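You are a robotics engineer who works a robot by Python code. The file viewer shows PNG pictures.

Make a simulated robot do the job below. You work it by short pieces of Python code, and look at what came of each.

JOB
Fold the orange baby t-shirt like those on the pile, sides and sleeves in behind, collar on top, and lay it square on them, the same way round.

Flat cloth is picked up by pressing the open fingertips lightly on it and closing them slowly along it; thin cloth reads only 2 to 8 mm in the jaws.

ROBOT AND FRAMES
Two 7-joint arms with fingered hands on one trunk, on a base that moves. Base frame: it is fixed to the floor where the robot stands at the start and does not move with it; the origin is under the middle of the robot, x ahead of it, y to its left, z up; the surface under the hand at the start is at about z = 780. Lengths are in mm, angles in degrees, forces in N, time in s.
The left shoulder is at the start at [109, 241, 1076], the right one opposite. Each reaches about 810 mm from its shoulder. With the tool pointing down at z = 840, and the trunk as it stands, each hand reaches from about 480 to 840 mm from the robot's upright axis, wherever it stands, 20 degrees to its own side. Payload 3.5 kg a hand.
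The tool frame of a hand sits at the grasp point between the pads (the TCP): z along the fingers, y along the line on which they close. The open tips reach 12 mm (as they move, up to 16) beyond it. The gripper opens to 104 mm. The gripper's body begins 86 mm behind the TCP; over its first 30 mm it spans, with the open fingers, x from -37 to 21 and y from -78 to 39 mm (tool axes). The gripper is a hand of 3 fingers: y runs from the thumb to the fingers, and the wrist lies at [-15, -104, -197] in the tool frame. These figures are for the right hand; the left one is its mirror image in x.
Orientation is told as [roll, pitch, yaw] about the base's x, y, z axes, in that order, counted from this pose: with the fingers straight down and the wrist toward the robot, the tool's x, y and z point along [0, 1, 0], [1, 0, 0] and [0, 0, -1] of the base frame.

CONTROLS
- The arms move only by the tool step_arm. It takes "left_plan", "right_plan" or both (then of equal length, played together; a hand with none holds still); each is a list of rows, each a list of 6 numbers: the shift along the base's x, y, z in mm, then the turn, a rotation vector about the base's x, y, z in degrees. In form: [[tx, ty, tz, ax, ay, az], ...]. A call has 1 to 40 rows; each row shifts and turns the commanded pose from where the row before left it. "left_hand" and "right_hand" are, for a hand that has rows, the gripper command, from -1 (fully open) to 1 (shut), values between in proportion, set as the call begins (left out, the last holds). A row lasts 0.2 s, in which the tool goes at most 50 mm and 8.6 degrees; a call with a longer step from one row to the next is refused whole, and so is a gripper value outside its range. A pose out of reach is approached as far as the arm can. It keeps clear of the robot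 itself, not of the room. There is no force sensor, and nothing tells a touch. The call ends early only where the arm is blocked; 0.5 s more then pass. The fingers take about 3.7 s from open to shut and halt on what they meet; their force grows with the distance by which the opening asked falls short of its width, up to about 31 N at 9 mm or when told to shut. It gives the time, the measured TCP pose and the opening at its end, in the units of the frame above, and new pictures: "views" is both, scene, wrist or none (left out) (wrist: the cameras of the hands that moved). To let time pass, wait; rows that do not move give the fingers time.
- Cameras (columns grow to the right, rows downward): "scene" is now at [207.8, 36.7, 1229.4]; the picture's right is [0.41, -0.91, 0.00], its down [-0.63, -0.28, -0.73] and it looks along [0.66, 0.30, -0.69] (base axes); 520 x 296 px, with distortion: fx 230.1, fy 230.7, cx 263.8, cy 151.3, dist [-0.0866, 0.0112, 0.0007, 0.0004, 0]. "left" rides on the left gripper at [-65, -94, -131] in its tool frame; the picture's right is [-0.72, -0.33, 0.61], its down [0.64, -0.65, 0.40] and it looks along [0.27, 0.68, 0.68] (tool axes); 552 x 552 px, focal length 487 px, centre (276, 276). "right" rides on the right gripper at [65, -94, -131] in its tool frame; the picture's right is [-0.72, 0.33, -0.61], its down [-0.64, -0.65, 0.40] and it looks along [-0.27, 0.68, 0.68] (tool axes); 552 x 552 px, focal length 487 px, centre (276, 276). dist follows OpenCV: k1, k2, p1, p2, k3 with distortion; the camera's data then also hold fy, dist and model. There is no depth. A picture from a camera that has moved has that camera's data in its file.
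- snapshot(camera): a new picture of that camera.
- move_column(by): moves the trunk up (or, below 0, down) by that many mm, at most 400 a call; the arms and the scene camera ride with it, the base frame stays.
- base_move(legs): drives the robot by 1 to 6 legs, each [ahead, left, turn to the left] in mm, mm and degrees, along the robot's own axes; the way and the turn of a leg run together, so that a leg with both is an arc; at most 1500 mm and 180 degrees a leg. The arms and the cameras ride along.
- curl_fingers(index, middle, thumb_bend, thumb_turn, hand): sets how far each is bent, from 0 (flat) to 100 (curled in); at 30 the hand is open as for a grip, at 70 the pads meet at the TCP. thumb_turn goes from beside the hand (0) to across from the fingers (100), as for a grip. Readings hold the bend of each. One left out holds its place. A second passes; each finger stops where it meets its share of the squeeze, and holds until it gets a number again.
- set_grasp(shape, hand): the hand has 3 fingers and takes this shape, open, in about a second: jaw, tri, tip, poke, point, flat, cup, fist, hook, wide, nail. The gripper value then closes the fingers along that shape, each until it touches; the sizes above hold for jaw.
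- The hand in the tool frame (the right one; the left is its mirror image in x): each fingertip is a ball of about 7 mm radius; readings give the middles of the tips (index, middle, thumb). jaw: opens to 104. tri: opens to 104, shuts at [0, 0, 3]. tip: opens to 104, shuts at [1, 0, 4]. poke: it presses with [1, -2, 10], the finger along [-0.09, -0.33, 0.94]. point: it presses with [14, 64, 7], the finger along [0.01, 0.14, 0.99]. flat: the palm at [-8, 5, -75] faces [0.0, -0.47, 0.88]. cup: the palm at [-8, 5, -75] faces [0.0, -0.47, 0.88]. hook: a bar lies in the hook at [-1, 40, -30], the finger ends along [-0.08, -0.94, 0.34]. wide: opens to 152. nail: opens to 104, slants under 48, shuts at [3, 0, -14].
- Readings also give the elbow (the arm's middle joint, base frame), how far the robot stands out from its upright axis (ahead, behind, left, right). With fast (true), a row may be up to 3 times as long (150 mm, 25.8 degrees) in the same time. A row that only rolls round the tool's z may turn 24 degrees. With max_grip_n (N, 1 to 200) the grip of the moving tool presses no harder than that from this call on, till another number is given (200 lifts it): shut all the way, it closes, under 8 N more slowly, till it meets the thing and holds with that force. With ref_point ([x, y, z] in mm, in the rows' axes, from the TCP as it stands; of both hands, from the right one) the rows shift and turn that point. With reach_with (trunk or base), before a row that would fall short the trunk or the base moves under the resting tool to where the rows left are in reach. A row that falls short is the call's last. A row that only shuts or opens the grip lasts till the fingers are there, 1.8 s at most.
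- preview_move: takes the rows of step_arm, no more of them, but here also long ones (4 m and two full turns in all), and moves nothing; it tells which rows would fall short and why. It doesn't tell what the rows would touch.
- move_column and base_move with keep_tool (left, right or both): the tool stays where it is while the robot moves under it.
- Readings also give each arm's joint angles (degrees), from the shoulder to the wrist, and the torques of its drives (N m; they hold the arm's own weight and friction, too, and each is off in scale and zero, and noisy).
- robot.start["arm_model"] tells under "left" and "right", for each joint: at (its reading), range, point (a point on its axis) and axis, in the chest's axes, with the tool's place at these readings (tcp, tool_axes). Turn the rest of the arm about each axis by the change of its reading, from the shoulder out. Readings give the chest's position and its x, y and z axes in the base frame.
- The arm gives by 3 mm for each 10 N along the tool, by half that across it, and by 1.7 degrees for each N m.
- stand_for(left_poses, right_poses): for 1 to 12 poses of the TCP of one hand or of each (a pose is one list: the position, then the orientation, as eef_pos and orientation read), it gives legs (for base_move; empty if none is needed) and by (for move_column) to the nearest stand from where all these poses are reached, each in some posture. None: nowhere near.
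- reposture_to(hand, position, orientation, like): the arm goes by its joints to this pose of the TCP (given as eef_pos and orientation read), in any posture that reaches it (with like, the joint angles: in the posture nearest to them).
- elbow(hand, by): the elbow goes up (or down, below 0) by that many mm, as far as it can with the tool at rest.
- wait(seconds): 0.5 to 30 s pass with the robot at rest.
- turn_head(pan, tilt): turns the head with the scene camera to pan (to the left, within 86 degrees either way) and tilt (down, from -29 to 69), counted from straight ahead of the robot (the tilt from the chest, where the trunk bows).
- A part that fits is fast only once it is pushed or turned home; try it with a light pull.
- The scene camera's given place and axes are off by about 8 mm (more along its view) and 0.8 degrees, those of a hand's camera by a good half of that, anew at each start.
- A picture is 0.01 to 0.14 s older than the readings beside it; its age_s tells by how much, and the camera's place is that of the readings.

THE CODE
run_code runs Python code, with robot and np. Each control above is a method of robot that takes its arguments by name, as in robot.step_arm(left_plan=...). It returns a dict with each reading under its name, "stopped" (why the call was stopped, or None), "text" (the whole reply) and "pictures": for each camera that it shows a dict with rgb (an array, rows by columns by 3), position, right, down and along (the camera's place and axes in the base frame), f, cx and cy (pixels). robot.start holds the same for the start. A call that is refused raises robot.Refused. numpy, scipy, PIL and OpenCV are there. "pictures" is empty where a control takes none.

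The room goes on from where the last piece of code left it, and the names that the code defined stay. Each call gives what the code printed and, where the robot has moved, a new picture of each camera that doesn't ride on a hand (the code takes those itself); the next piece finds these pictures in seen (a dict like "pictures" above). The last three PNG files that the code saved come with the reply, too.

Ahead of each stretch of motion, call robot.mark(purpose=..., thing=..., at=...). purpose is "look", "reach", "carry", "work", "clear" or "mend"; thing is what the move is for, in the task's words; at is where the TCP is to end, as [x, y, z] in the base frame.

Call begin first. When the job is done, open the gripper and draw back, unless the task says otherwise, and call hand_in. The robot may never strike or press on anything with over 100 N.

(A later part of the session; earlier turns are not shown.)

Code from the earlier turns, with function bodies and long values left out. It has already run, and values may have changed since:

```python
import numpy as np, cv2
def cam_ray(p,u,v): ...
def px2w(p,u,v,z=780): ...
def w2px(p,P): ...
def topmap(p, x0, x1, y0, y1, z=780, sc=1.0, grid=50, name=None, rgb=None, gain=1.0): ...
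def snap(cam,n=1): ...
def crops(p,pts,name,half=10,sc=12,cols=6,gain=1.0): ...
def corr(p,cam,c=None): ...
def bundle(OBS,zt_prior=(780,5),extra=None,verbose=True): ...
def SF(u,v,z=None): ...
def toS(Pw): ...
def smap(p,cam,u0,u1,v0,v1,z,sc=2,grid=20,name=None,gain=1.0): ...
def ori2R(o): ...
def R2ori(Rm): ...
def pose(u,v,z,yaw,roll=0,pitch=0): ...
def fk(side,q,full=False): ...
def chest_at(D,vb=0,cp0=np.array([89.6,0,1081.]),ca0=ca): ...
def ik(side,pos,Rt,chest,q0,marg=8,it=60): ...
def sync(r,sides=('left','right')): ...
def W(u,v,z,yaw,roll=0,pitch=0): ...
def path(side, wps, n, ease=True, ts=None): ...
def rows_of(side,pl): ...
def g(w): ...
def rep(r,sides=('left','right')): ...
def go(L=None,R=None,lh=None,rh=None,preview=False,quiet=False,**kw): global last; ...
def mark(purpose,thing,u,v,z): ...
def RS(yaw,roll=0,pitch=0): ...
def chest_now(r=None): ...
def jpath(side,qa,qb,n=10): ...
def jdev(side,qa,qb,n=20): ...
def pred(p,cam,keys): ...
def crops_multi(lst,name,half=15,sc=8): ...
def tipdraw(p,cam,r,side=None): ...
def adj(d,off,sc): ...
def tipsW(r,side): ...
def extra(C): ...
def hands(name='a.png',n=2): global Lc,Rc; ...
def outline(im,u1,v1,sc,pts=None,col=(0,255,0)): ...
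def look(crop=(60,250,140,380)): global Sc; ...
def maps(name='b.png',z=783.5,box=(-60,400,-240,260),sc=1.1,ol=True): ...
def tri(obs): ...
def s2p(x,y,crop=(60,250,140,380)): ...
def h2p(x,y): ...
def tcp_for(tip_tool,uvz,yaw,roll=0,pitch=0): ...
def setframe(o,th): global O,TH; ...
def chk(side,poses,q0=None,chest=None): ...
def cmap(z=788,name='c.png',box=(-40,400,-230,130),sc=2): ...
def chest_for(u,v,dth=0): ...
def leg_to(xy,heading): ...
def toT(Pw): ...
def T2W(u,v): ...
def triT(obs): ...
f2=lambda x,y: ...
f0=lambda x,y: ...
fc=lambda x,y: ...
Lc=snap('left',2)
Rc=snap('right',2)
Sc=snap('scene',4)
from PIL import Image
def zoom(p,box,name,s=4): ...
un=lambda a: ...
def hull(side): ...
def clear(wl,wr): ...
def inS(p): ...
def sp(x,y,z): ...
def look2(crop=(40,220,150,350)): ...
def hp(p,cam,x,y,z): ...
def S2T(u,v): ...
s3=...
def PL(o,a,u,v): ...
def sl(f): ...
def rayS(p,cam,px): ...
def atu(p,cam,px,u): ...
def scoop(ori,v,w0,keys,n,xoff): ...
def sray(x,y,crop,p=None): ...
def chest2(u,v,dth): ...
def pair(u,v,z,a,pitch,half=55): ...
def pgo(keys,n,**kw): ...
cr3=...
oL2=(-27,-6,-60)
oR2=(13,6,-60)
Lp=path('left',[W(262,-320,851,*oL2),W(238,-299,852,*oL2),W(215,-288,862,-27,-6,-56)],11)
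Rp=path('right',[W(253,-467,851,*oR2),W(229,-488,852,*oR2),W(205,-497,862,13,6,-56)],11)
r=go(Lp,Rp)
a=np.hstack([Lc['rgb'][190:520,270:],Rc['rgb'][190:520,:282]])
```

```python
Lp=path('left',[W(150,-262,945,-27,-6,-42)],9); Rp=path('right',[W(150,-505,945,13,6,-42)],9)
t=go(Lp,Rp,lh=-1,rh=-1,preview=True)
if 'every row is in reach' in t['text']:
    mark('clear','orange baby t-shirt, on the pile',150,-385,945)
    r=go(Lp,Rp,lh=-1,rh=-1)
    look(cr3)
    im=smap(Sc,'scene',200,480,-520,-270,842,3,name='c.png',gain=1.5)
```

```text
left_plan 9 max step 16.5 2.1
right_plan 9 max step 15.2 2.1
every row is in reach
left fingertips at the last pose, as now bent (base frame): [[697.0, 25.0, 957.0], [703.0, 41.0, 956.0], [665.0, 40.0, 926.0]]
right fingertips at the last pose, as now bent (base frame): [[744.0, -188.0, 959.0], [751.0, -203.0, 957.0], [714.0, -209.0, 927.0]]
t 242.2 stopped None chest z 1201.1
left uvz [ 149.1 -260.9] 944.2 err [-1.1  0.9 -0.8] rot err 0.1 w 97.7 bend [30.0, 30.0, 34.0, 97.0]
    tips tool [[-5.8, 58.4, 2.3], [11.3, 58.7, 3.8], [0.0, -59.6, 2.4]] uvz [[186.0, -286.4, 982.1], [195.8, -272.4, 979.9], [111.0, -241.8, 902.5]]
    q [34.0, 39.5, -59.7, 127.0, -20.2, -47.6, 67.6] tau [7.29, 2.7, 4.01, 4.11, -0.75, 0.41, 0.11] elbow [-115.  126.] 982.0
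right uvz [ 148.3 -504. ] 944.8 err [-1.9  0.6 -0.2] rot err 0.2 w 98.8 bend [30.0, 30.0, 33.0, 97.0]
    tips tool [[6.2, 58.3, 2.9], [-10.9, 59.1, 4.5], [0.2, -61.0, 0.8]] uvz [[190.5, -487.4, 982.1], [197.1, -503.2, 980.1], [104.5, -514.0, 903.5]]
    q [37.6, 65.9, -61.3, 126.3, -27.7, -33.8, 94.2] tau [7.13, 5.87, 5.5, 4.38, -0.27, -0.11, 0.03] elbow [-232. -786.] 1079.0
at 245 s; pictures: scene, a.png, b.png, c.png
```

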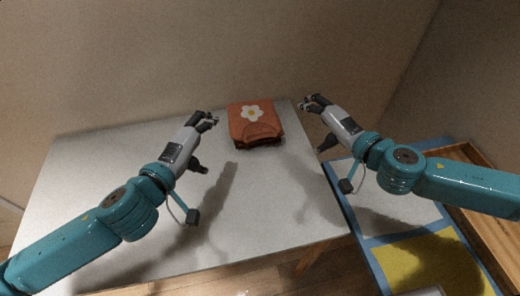

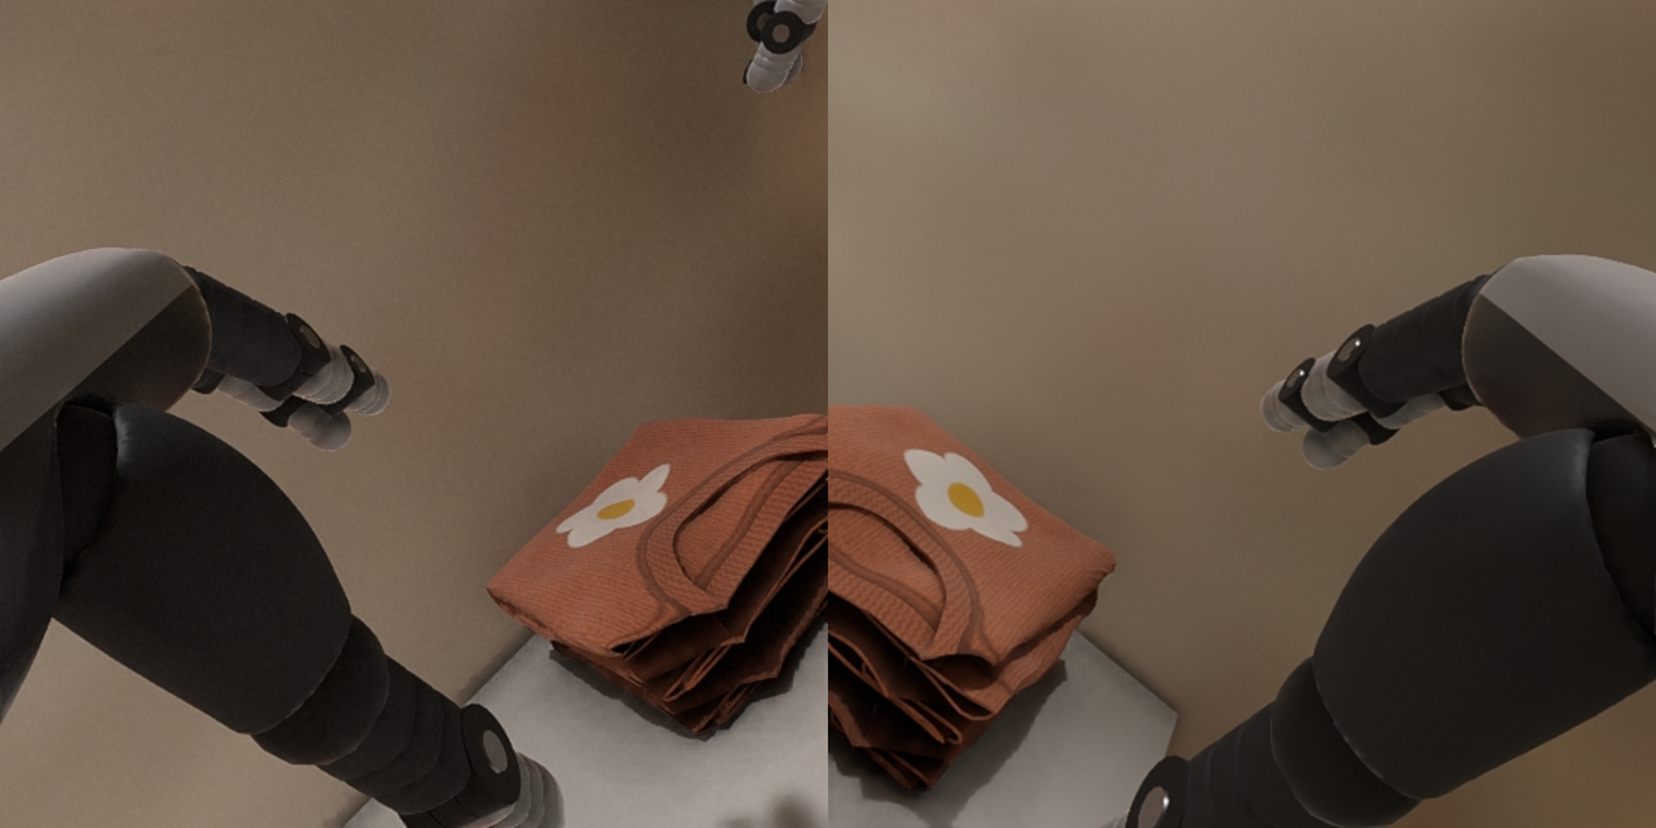

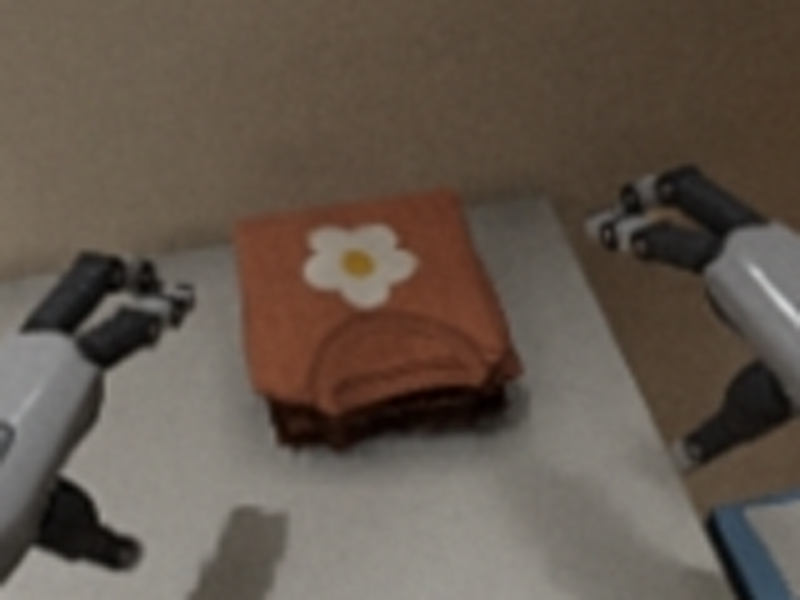

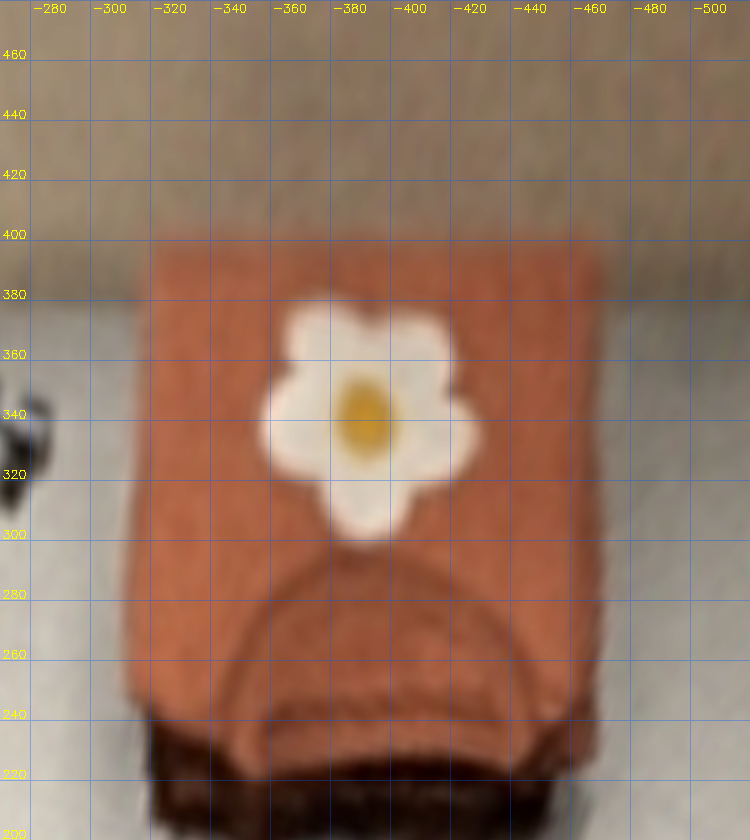

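Request:
hand_in()

```text
Handed in.
```

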